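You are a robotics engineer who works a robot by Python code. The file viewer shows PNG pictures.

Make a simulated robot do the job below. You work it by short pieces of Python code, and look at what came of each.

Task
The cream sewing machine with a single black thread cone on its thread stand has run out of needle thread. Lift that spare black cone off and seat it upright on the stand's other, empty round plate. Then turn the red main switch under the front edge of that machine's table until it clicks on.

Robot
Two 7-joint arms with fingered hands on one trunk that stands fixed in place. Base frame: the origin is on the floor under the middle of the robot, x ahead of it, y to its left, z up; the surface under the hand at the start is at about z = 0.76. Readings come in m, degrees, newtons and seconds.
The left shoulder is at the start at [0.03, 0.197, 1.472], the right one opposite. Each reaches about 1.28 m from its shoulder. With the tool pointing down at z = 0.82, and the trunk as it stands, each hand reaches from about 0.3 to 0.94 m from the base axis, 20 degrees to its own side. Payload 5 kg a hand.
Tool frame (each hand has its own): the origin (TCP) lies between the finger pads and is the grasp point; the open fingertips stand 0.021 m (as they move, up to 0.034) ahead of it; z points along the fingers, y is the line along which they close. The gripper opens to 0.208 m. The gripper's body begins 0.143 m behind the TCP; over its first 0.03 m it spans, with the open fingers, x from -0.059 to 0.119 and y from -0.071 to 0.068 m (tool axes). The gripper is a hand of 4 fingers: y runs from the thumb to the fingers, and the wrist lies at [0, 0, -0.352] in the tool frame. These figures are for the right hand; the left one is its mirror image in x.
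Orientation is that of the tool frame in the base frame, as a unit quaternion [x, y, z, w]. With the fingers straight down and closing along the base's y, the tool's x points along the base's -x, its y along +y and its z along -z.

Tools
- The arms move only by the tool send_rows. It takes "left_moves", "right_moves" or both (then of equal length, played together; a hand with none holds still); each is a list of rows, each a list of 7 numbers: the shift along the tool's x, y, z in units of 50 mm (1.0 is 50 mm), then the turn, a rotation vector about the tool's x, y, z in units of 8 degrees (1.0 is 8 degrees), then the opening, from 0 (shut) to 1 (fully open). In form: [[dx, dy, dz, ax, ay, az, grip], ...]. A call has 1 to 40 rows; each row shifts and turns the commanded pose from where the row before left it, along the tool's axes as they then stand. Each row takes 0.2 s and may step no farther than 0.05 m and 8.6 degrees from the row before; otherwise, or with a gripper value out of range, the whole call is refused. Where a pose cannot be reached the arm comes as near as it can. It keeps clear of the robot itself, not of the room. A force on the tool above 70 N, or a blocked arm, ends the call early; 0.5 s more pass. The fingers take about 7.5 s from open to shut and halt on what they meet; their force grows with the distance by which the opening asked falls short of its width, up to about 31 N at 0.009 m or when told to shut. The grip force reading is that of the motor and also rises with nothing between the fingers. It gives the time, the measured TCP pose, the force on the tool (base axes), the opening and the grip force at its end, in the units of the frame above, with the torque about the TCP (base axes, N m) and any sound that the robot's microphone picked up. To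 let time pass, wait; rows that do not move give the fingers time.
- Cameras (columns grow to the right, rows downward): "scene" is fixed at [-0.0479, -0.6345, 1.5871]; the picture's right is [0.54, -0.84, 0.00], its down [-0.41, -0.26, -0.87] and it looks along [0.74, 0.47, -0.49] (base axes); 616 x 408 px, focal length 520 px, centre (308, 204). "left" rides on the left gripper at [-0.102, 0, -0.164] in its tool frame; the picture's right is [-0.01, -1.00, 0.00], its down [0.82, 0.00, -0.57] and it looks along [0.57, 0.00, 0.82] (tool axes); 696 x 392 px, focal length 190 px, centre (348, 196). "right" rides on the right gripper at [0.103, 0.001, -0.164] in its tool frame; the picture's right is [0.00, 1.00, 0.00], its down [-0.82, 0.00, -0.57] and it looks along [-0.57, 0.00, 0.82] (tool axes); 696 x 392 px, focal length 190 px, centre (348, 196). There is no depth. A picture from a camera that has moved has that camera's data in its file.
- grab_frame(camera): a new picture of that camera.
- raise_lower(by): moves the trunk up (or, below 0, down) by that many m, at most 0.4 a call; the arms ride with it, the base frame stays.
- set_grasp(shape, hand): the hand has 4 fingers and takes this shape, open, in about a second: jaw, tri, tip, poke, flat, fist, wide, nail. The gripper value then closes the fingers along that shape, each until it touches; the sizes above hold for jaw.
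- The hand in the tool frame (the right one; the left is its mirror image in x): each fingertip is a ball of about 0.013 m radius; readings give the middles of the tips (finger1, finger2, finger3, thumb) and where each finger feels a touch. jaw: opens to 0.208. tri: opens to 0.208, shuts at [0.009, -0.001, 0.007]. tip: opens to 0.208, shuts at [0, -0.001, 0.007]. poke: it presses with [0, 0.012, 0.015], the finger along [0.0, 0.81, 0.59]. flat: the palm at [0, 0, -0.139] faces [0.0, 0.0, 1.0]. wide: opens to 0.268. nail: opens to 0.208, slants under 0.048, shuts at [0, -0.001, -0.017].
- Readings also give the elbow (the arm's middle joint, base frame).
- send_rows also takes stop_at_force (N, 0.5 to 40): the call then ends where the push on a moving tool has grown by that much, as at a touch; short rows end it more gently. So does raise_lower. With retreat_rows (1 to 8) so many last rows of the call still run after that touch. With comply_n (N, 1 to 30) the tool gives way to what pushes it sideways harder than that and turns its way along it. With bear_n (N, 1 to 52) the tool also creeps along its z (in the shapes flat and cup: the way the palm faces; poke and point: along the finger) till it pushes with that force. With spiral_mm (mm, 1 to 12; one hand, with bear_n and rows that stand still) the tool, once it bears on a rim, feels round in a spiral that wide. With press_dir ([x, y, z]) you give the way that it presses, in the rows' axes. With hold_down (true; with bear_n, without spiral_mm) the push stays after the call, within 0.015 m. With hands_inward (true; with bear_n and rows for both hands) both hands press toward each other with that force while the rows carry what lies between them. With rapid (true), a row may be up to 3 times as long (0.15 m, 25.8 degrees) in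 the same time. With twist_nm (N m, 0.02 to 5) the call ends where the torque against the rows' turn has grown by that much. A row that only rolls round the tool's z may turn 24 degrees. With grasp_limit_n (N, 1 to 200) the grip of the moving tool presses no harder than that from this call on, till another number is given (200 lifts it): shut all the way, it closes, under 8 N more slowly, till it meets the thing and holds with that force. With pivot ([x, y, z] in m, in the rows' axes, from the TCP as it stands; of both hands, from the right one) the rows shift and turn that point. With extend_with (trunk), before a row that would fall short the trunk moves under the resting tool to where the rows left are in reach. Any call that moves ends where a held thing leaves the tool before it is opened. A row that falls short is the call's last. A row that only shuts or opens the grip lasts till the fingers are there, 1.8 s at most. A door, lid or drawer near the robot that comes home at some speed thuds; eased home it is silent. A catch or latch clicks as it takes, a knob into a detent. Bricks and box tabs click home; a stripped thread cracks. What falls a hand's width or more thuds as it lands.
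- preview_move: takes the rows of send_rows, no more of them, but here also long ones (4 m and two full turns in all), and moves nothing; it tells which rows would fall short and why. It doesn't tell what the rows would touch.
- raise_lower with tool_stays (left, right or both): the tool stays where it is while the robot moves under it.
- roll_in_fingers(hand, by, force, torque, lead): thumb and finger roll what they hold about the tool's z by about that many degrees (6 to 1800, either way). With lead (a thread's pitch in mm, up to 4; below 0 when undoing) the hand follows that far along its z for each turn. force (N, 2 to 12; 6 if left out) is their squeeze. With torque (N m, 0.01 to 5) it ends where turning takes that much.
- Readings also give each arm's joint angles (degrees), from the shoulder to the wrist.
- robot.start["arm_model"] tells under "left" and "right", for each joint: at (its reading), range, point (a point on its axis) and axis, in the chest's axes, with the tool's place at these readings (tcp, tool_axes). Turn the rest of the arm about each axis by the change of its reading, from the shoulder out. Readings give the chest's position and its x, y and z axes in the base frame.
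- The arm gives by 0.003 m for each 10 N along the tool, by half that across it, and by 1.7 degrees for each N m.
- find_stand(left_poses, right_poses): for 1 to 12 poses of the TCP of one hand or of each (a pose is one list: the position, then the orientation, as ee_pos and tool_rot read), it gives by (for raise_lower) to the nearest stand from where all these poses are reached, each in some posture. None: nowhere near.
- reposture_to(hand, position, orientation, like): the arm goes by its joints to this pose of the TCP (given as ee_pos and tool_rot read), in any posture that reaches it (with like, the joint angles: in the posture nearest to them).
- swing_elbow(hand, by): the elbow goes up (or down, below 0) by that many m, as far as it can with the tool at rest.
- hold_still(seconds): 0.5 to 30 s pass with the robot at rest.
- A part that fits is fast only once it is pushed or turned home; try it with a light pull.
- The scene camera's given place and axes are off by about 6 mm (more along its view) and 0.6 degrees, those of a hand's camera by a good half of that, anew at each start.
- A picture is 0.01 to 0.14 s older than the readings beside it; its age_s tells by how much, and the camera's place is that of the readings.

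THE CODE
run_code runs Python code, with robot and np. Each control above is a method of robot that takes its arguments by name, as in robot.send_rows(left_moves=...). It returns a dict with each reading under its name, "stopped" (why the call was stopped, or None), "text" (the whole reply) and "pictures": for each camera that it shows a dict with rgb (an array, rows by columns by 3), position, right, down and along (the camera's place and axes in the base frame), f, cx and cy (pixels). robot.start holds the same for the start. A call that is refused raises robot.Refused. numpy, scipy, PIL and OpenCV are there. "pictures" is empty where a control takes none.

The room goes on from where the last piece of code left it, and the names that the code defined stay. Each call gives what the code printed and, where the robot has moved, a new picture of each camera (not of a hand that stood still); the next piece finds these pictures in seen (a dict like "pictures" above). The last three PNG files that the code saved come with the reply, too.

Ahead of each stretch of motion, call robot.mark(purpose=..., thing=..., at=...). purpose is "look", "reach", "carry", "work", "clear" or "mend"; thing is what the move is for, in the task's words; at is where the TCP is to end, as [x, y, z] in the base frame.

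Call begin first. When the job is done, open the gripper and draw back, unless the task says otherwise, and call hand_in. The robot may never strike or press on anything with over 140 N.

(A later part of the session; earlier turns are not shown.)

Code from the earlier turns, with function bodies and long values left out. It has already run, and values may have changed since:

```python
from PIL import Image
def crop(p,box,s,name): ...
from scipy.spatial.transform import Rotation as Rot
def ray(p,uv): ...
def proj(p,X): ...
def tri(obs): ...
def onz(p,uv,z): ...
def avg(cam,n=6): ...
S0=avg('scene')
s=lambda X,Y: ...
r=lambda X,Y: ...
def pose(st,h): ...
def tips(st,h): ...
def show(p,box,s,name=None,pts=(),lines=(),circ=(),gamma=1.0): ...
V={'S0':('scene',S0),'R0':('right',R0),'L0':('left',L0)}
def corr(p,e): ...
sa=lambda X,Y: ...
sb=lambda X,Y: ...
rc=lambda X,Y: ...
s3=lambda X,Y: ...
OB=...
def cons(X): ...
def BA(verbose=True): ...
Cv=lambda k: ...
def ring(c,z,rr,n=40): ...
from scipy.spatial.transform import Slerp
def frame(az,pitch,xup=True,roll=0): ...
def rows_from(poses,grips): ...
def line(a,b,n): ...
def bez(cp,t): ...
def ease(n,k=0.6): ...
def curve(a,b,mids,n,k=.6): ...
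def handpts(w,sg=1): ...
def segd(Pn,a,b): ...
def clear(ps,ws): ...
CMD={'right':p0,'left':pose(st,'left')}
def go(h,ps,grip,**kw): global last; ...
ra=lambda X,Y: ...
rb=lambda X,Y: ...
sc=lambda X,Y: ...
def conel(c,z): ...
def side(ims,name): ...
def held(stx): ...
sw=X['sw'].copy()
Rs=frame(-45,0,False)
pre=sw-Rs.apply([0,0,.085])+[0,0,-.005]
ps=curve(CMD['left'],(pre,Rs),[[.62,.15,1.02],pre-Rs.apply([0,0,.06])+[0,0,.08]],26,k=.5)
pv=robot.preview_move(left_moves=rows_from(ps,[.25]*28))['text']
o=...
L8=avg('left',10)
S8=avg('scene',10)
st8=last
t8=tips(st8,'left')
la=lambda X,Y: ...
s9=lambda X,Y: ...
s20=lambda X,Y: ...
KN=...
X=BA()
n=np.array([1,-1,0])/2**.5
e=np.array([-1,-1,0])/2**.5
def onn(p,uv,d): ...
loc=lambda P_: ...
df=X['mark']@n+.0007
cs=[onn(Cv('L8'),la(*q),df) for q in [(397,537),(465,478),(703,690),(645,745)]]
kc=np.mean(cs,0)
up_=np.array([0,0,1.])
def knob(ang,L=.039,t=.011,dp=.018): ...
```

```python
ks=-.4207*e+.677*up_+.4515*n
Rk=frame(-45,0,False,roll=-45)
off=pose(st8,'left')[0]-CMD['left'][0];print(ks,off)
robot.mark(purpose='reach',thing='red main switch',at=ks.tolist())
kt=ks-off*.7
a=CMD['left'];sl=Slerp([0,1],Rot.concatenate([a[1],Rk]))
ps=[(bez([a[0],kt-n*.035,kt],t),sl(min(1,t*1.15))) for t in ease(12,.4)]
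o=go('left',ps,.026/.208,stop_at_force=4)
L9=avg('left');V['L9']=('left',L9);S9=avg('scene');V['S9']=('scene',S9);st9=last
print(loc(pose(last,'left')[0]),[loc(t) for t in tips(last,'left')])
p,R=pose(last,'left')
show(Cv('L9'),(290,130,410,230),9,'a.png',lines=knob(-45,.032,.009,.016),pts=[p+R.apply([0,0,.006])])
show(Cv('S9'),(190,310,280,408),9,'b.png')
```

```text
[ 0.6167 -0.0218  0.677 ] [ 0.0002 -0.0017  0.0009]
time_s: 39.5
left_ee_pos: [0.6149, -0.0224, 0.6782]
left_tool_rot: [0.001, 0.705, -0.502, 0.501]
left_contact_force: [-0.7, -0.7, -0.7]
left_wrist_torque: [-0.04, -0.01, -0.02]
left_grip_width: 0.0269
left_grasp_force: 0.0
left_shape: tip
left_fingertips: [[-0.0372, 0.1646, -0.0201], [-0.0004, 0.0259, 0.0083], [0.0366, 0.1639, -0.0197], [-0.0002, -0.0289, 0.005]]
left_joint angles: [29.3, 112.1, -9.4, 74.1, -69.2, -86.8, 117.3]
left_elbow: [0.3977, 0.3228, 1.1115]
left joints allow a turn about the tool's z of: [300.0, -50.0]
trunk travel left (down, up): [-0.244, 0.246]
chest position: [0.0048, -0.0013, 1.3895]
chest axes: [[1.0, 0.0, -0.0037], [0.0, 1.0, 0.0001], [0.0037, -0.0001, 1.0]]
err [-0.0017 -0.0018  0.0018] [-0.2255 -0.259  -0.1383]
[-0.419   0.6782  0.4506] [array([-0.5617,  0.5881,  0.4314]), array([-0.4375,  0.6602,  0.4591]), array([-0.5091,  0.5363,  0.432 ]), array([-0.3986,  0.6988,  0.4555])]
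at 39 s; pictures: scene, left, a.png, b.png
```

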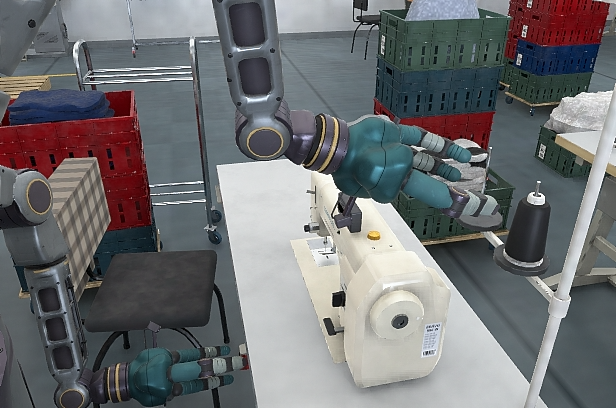

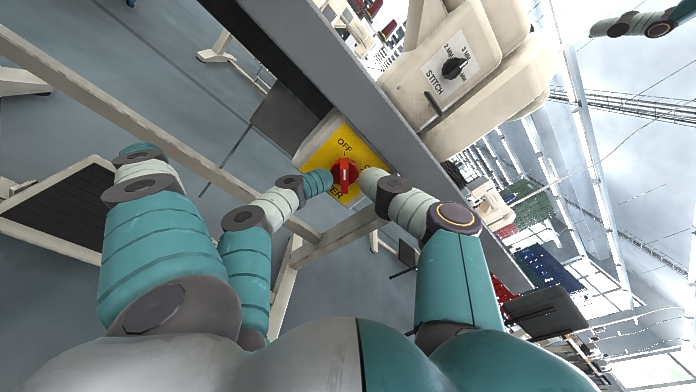

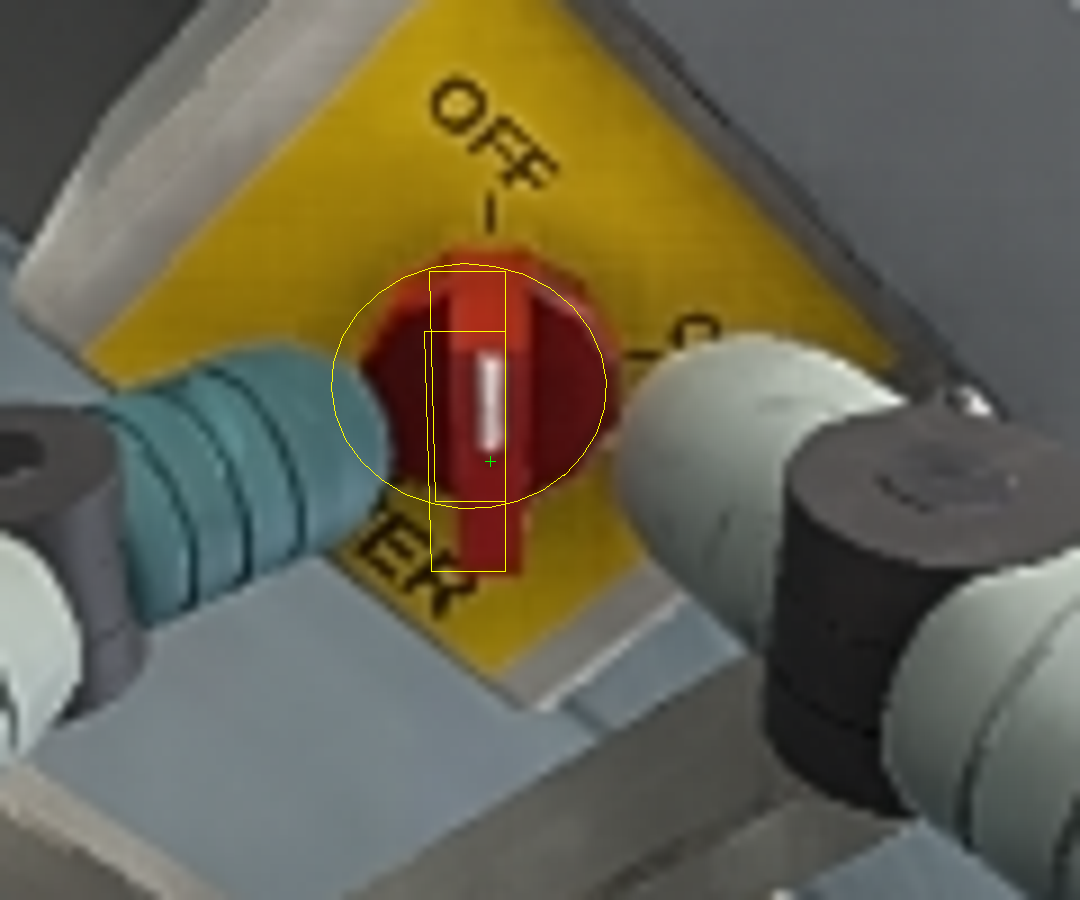

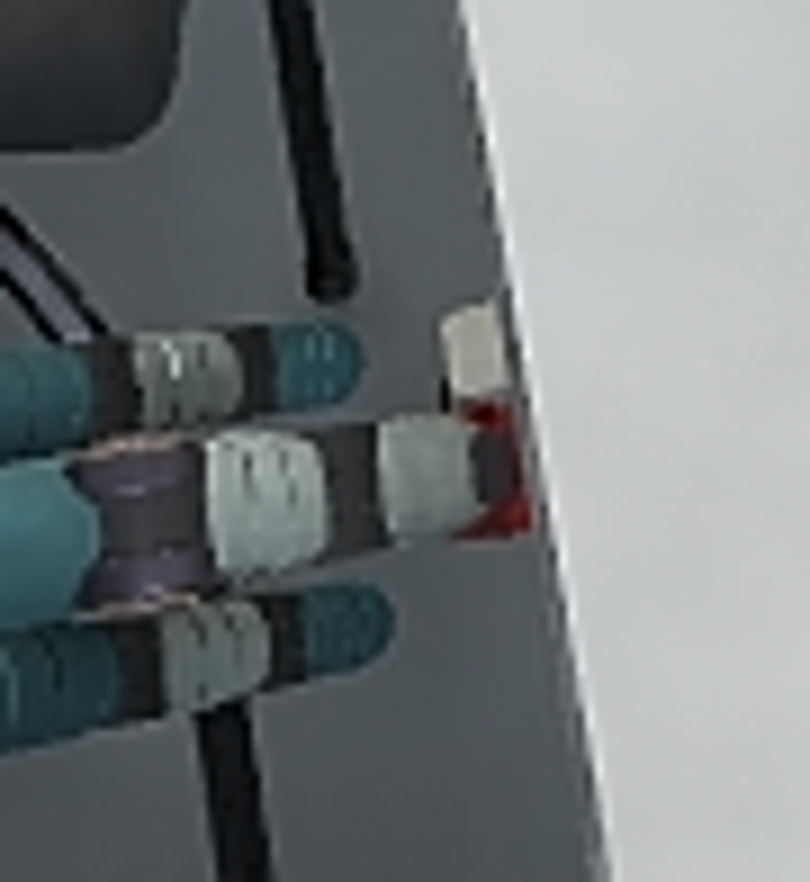

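```python
k2=CMD['left'][0]+n*.0015
ps=[CMD['left'],(k2,Rk),(k2,Rk),(k2,Rk)]
o=go('left',ps,[.026/.208,0,0],grasp_limit_n=22)
L10=avg('left',3);V['L10']=('left',L10)
print(loc(pose(last,'left')[0]),[loc(t) for t in tips(last,'left')])
p,R=pose(last,'left')
show(Cv('L10'),(290,130,410,230),9,'a.png',pts=[p+R.apply([0,0,.006])])
```

```text
time_s: 41.7
left_ee_pos: [0.6169, -0.0227, 0.6769]
left_tool_rot: [-0.001, 0.708, -0.498, 0.501]
left_contact_force: [1.7, 0.5, 0.3]
left_mean force: [0.76, 0.81, 0.15]
left_wrist_torque: [0.2, 0.2, 0.33]
left_grip_width: 0.0088
left_grasp_force: 22.1
left_shape: tip
left_fingertips: [[-0.0371, 0.1401, -0.0019], [0.0004, 0.0196, 0.0086], [0.0375, 0.1392, -0.0002], [-0.0005, -0.0158, 0.0049]]
left_touch: [-, [0.0, 0.016, 0.0226], -, [-0.0003, -0.0047, 0.0063]]
left_joint angles: [29.2, 111.9, -9.1, 74.6, -68.6, -86.3, 116.9]
left_elbow: [0.4035, 0.3259, 1.1102]
left joints allow a turn about the tool's z of: [300.0, -50.0]
trunk travel left (down, up): [-0.244, 0.246]
chest position: [0.0049, -0.0013, 1.3895]
chest axes: [[1.0, 0.0, -0.0038], [0.0, 1.0, 0.0001], [0.0038, -0.0001, 1.0]]
err [-0.0007 -0.001   0.0005] [0.1559 0.0274 0.2529]
[-0.4202  0.6769  0.4523] [array([-0.5456,  0.6043,  0.4496]), array([-0.4338,  0.6628,  0.4608]), array([-0.4923,  0.5521,  0.4515]), array([-0.4093,  0.6884,  0.4572])]
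at 42 s; pictures: scene, left, a.png
```

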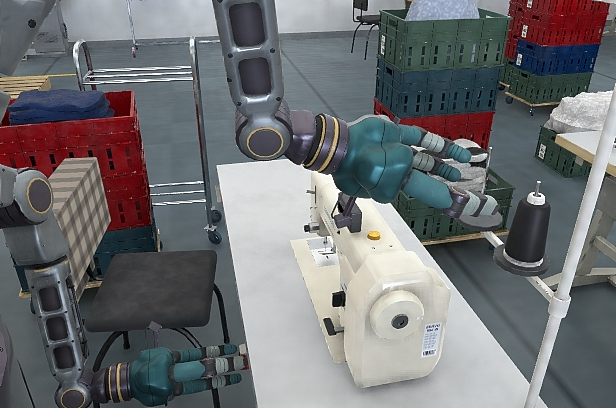

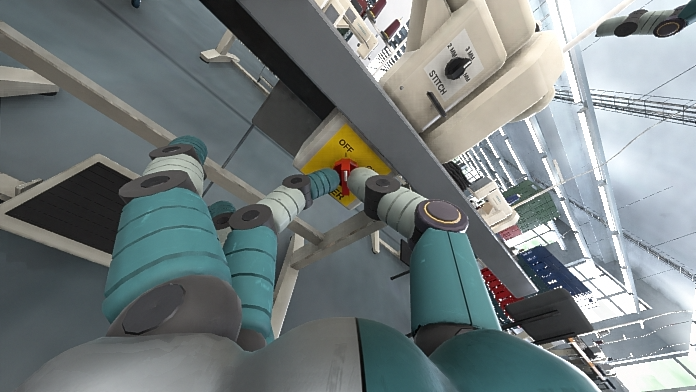

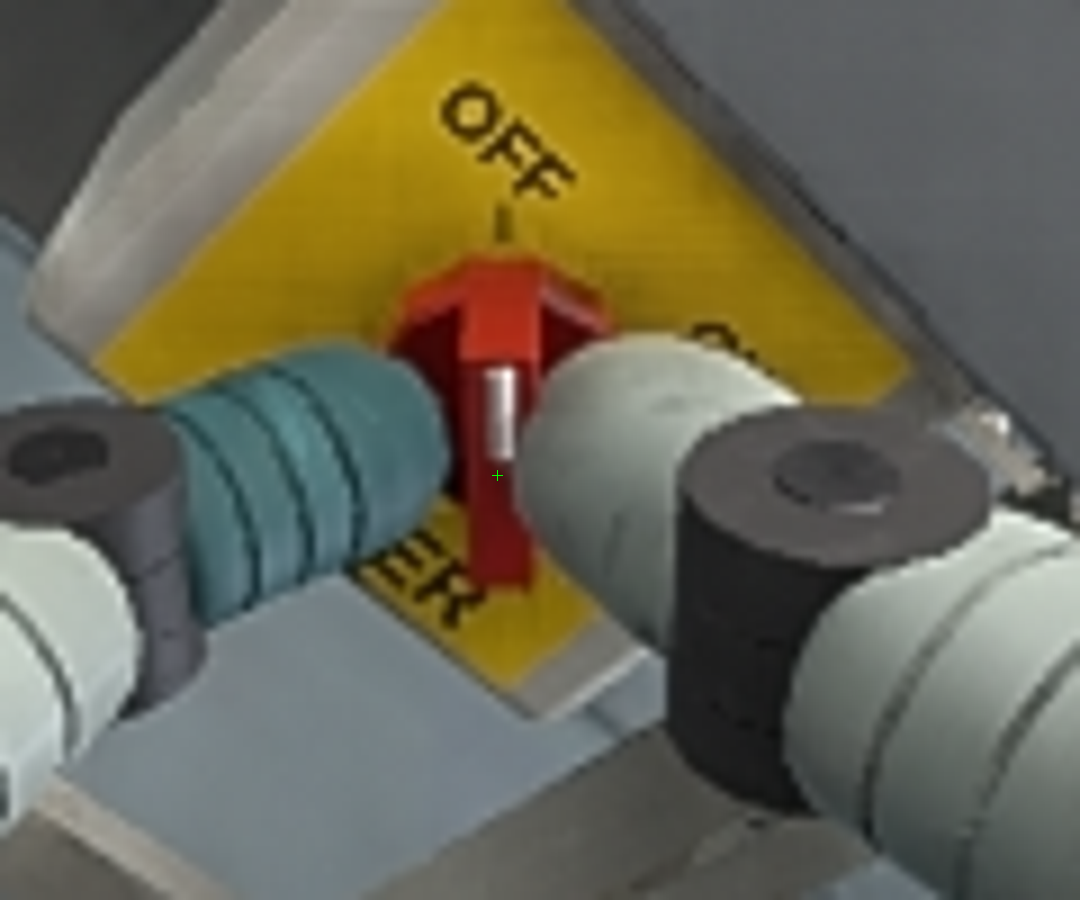

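```python
robot.mark(purpose='work',thing='red main switch',at=pose(last,'left')[0].tolist())
ps=[(k2,frame(-45,0,False,roll=-45+90*t)) for t in ease(16,.4)]
o=go('left',ps,0.0,twist_nm=0.8)
L11=avg('left',3);V['L11']=('left',L11)
print(loc(pose(last,'left')[0]),[loc(t) for t in tips(last,'left')])
p,R=pose(last,'left');print(np.degrees((Rs.inv()*R).as_rotvec()))
show(Cv('L11'),(290,130,410,230),9,'a.png',pts=[p+R.apply([0,0,.006])])
```

```text
time_s: 45.3
left_ee_pos: [0.6163, -0.023, 0.6782]
left_tool_rot: [0.497, 0.497, 0.002, 0.711]
left_contact_force: [-5.0, -1.3, 0.9]
left_wrist_torque: [-0.23, -0.15, 0.12]
left_grip_width: 0.0088
left_grasp_force: 22.1
left_shape: tip
left_fingertips: [[-0.0369, 0.1258, 0.0049], [0.0006, 0.0174, 0.008], [0.0375, 0.1392, -0.0002], [-0.0007, -0.0172, 0.0045]]
left_touch: [-, [-0.0004, 0.0163, 0.022], -, [0.0, -0.0047, 0.007]]
left_joint angles: [20.6, 114.6, -17.5, 73.2, -57.6, -95.0, 31.5]
left_elbow: [0.4167, 0.2661, 1.1162]
left joints allow a turn about the tool's z of: [210.0, -140.0]
trunk travel left (down, up): [-0.244, 0.246]
chest position: [0.0047, -0.0013, 1.3899]
chest axes: [[1.0, 0.0, -0.0035], [0.0, 1.0, 0.0004], [0.0035, -0.0004, 1.0]]
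heard: click
err [-0.0013 -0.0013  0.0018] [-0.3516 -0.5809  0.1621]
[-0.4195  0.6782  0.4521] [array([-0.4821,  0.7935,  0.4555]), array([-0.4322,  0.6902,  0.4599]), array([-0.5443,  0.7505,  0.4507]), array([-0.4069,  0.6665,  0.4567])]
[-0.4127 -0.5616 45.1616]
at 45 s; pictures: scene, left, a.png
```

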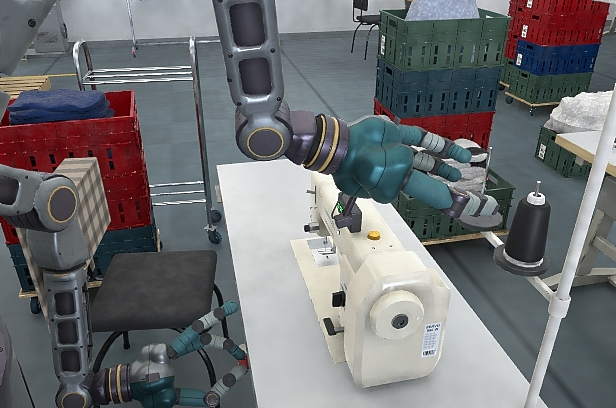

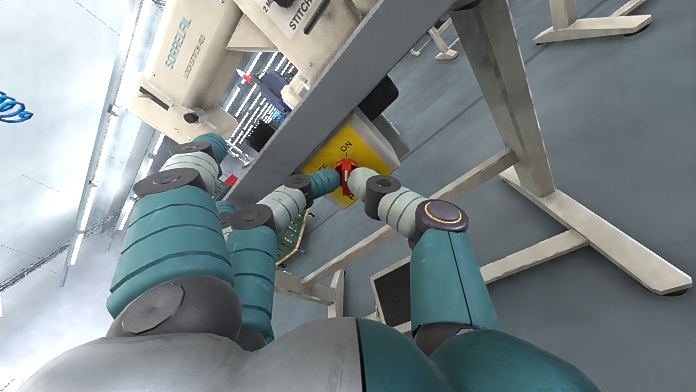

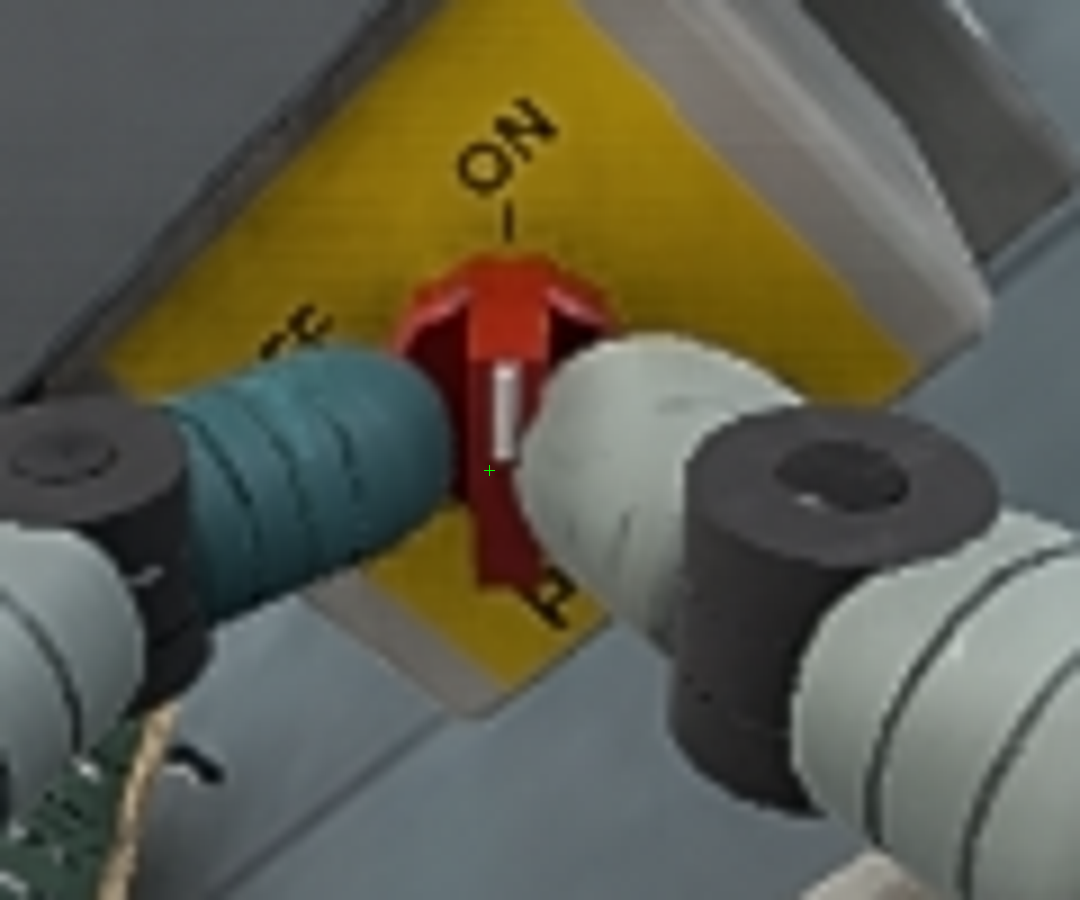

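```python
a=CMD['left'];bk=a[0]-n*.13+[0,0,.03]
robot.mark(purpose='clear',thing='red main switch',at=bk.tolist())
ps=[a]+curve(a,(bk,a[1]),[a[0]-n*.07],9)
gs=[.035/.208]+[.07/.208]*9
pv=robot.preview_move(left_moves=rows_from(ps,gs))['text'];print(pv)
if pv.startswith('every row'):
    o=go('left',ps,gs)
    Lz=avg('left',3);Sz=avg('scene',3);Rz=avg('right',3)
    show(Lz,(300,100,400,190),9,'a.png');show(Rz,(250,20,500,200),4,'b.png')
    side([Image.fromarray(S0['rgb']),Image.fromarray(Sz['rgb'])],'c.png')
```

```text
every row is in reach
left fingertips at the last pose, as now bent (base frame): [[0.574, 0.11, 0.823], [0.541, 0.074, 0.721], [0.614, 0.158, 0.78], [0.521, 0.058, 0.696]]
time_s: 49.7
left_ee_pos: [0.5277, 0.0699, 0.7056]
left_tool_rot: [0.5, 0.498, 0.003, 0.709]
left_contact_force: [-0.3, -0.8, 1.0]
left_wrist_torque: [0.02, 0.02, -0.02]
left_grip_width: 0.0699
left_grasp_force: 0.0
left_shape: tip
left_fingertips: [[-0.037, 0.1632, -0.0196], [-0.0003, 0.047, 0.0087], [0.0367, 0.1641, -0.0202], [-0.0001, -0.0514, 0.0055]]
left_joint angles: [35.6, 106.9, -16.9, 85.0, -75.1, -95.2, 22.4]
left_elbow: [0.3841, 0.3881, 1.1325]
left joints allow a turn about the tool's z of: [200.0, -150.0]
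trunk travel left (down, up): [-0.244, 0.246]
chest position: [0.0051, -0.0002, 1.3901]
chest axes: [[1.0, 0.0, -0.0035], [0.0, 1.0, -0.0002], [0.0035, 0.0002, 1.0]]
err [ 0.002  -0.0004 -0.0008] [ 0.0634 -0.4423  0.1284]
at 50 s; pictures: scene, left, a.png, b.png, c.png
```

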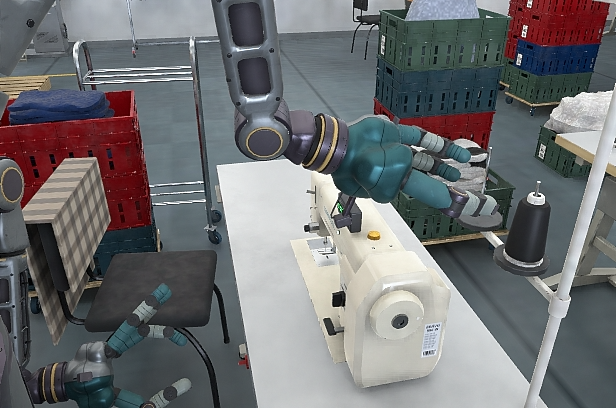

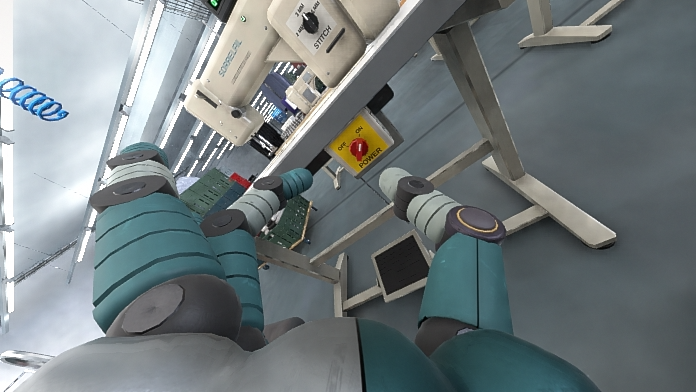

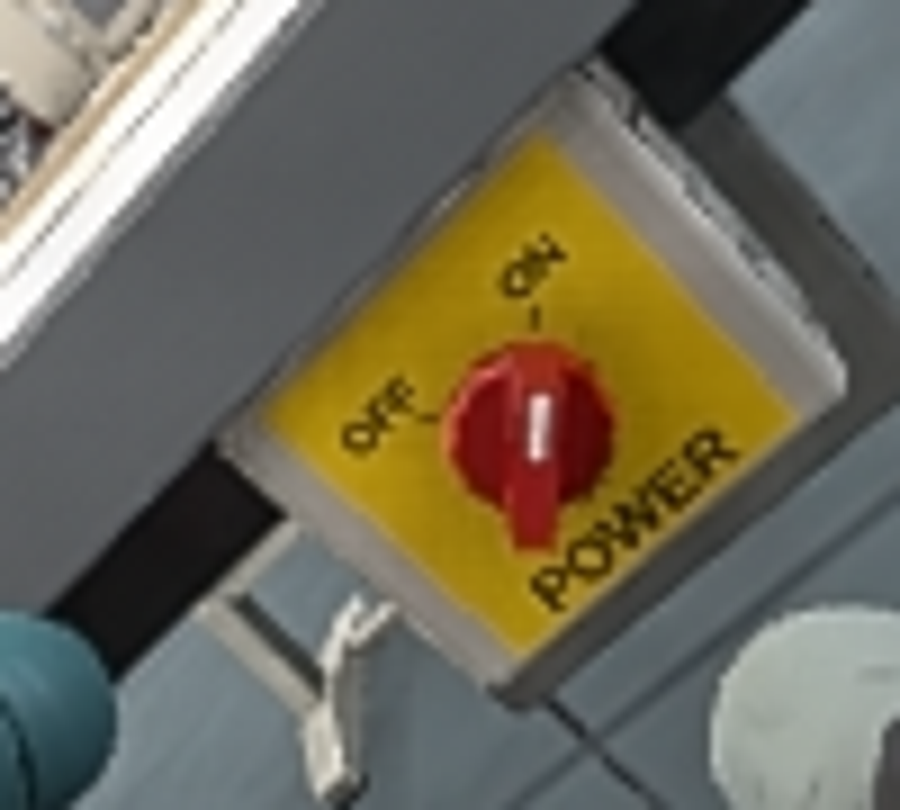

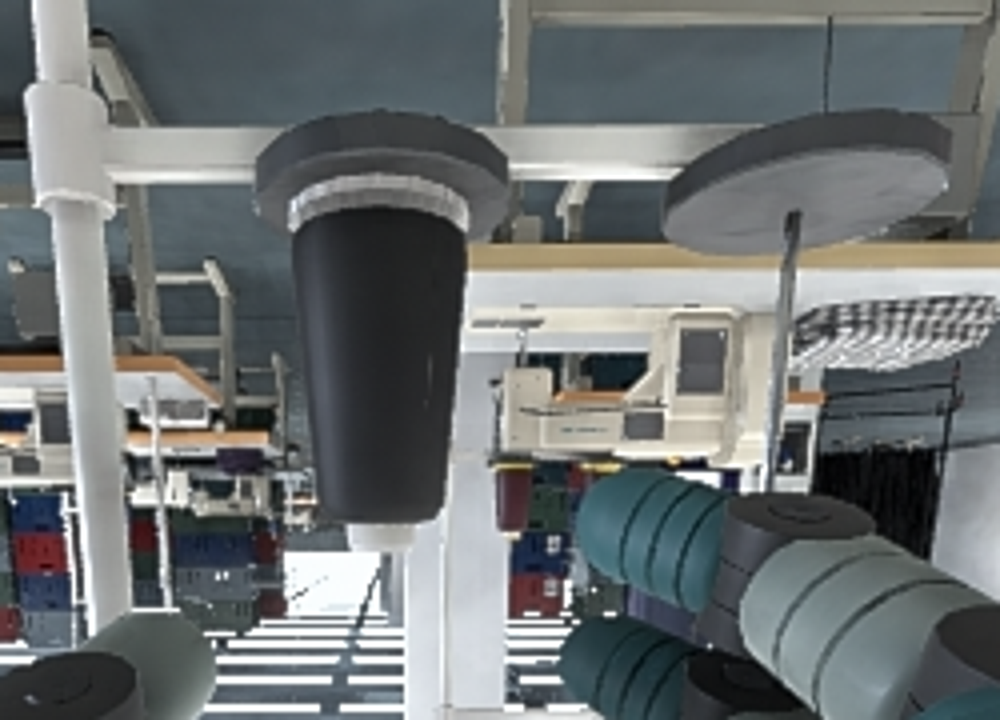

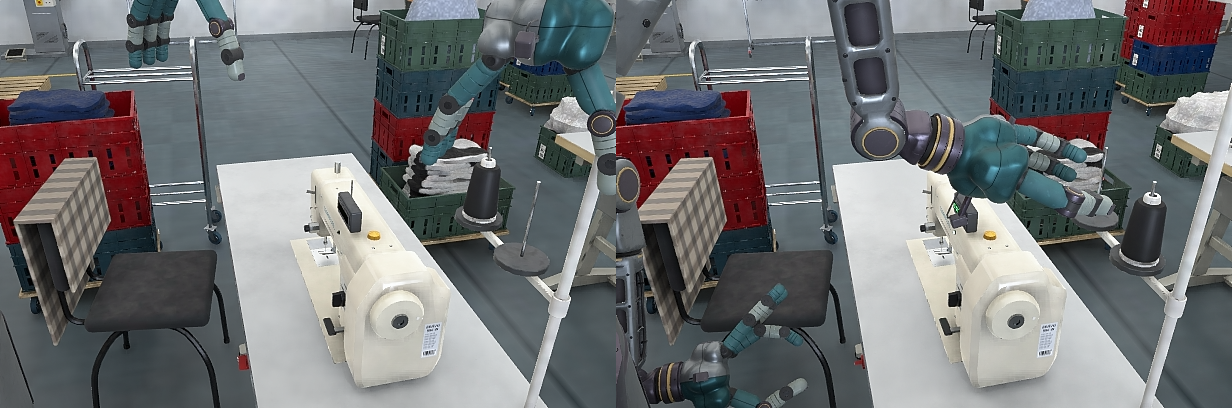

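Request:
hand_in()

```text
Handed in.
```

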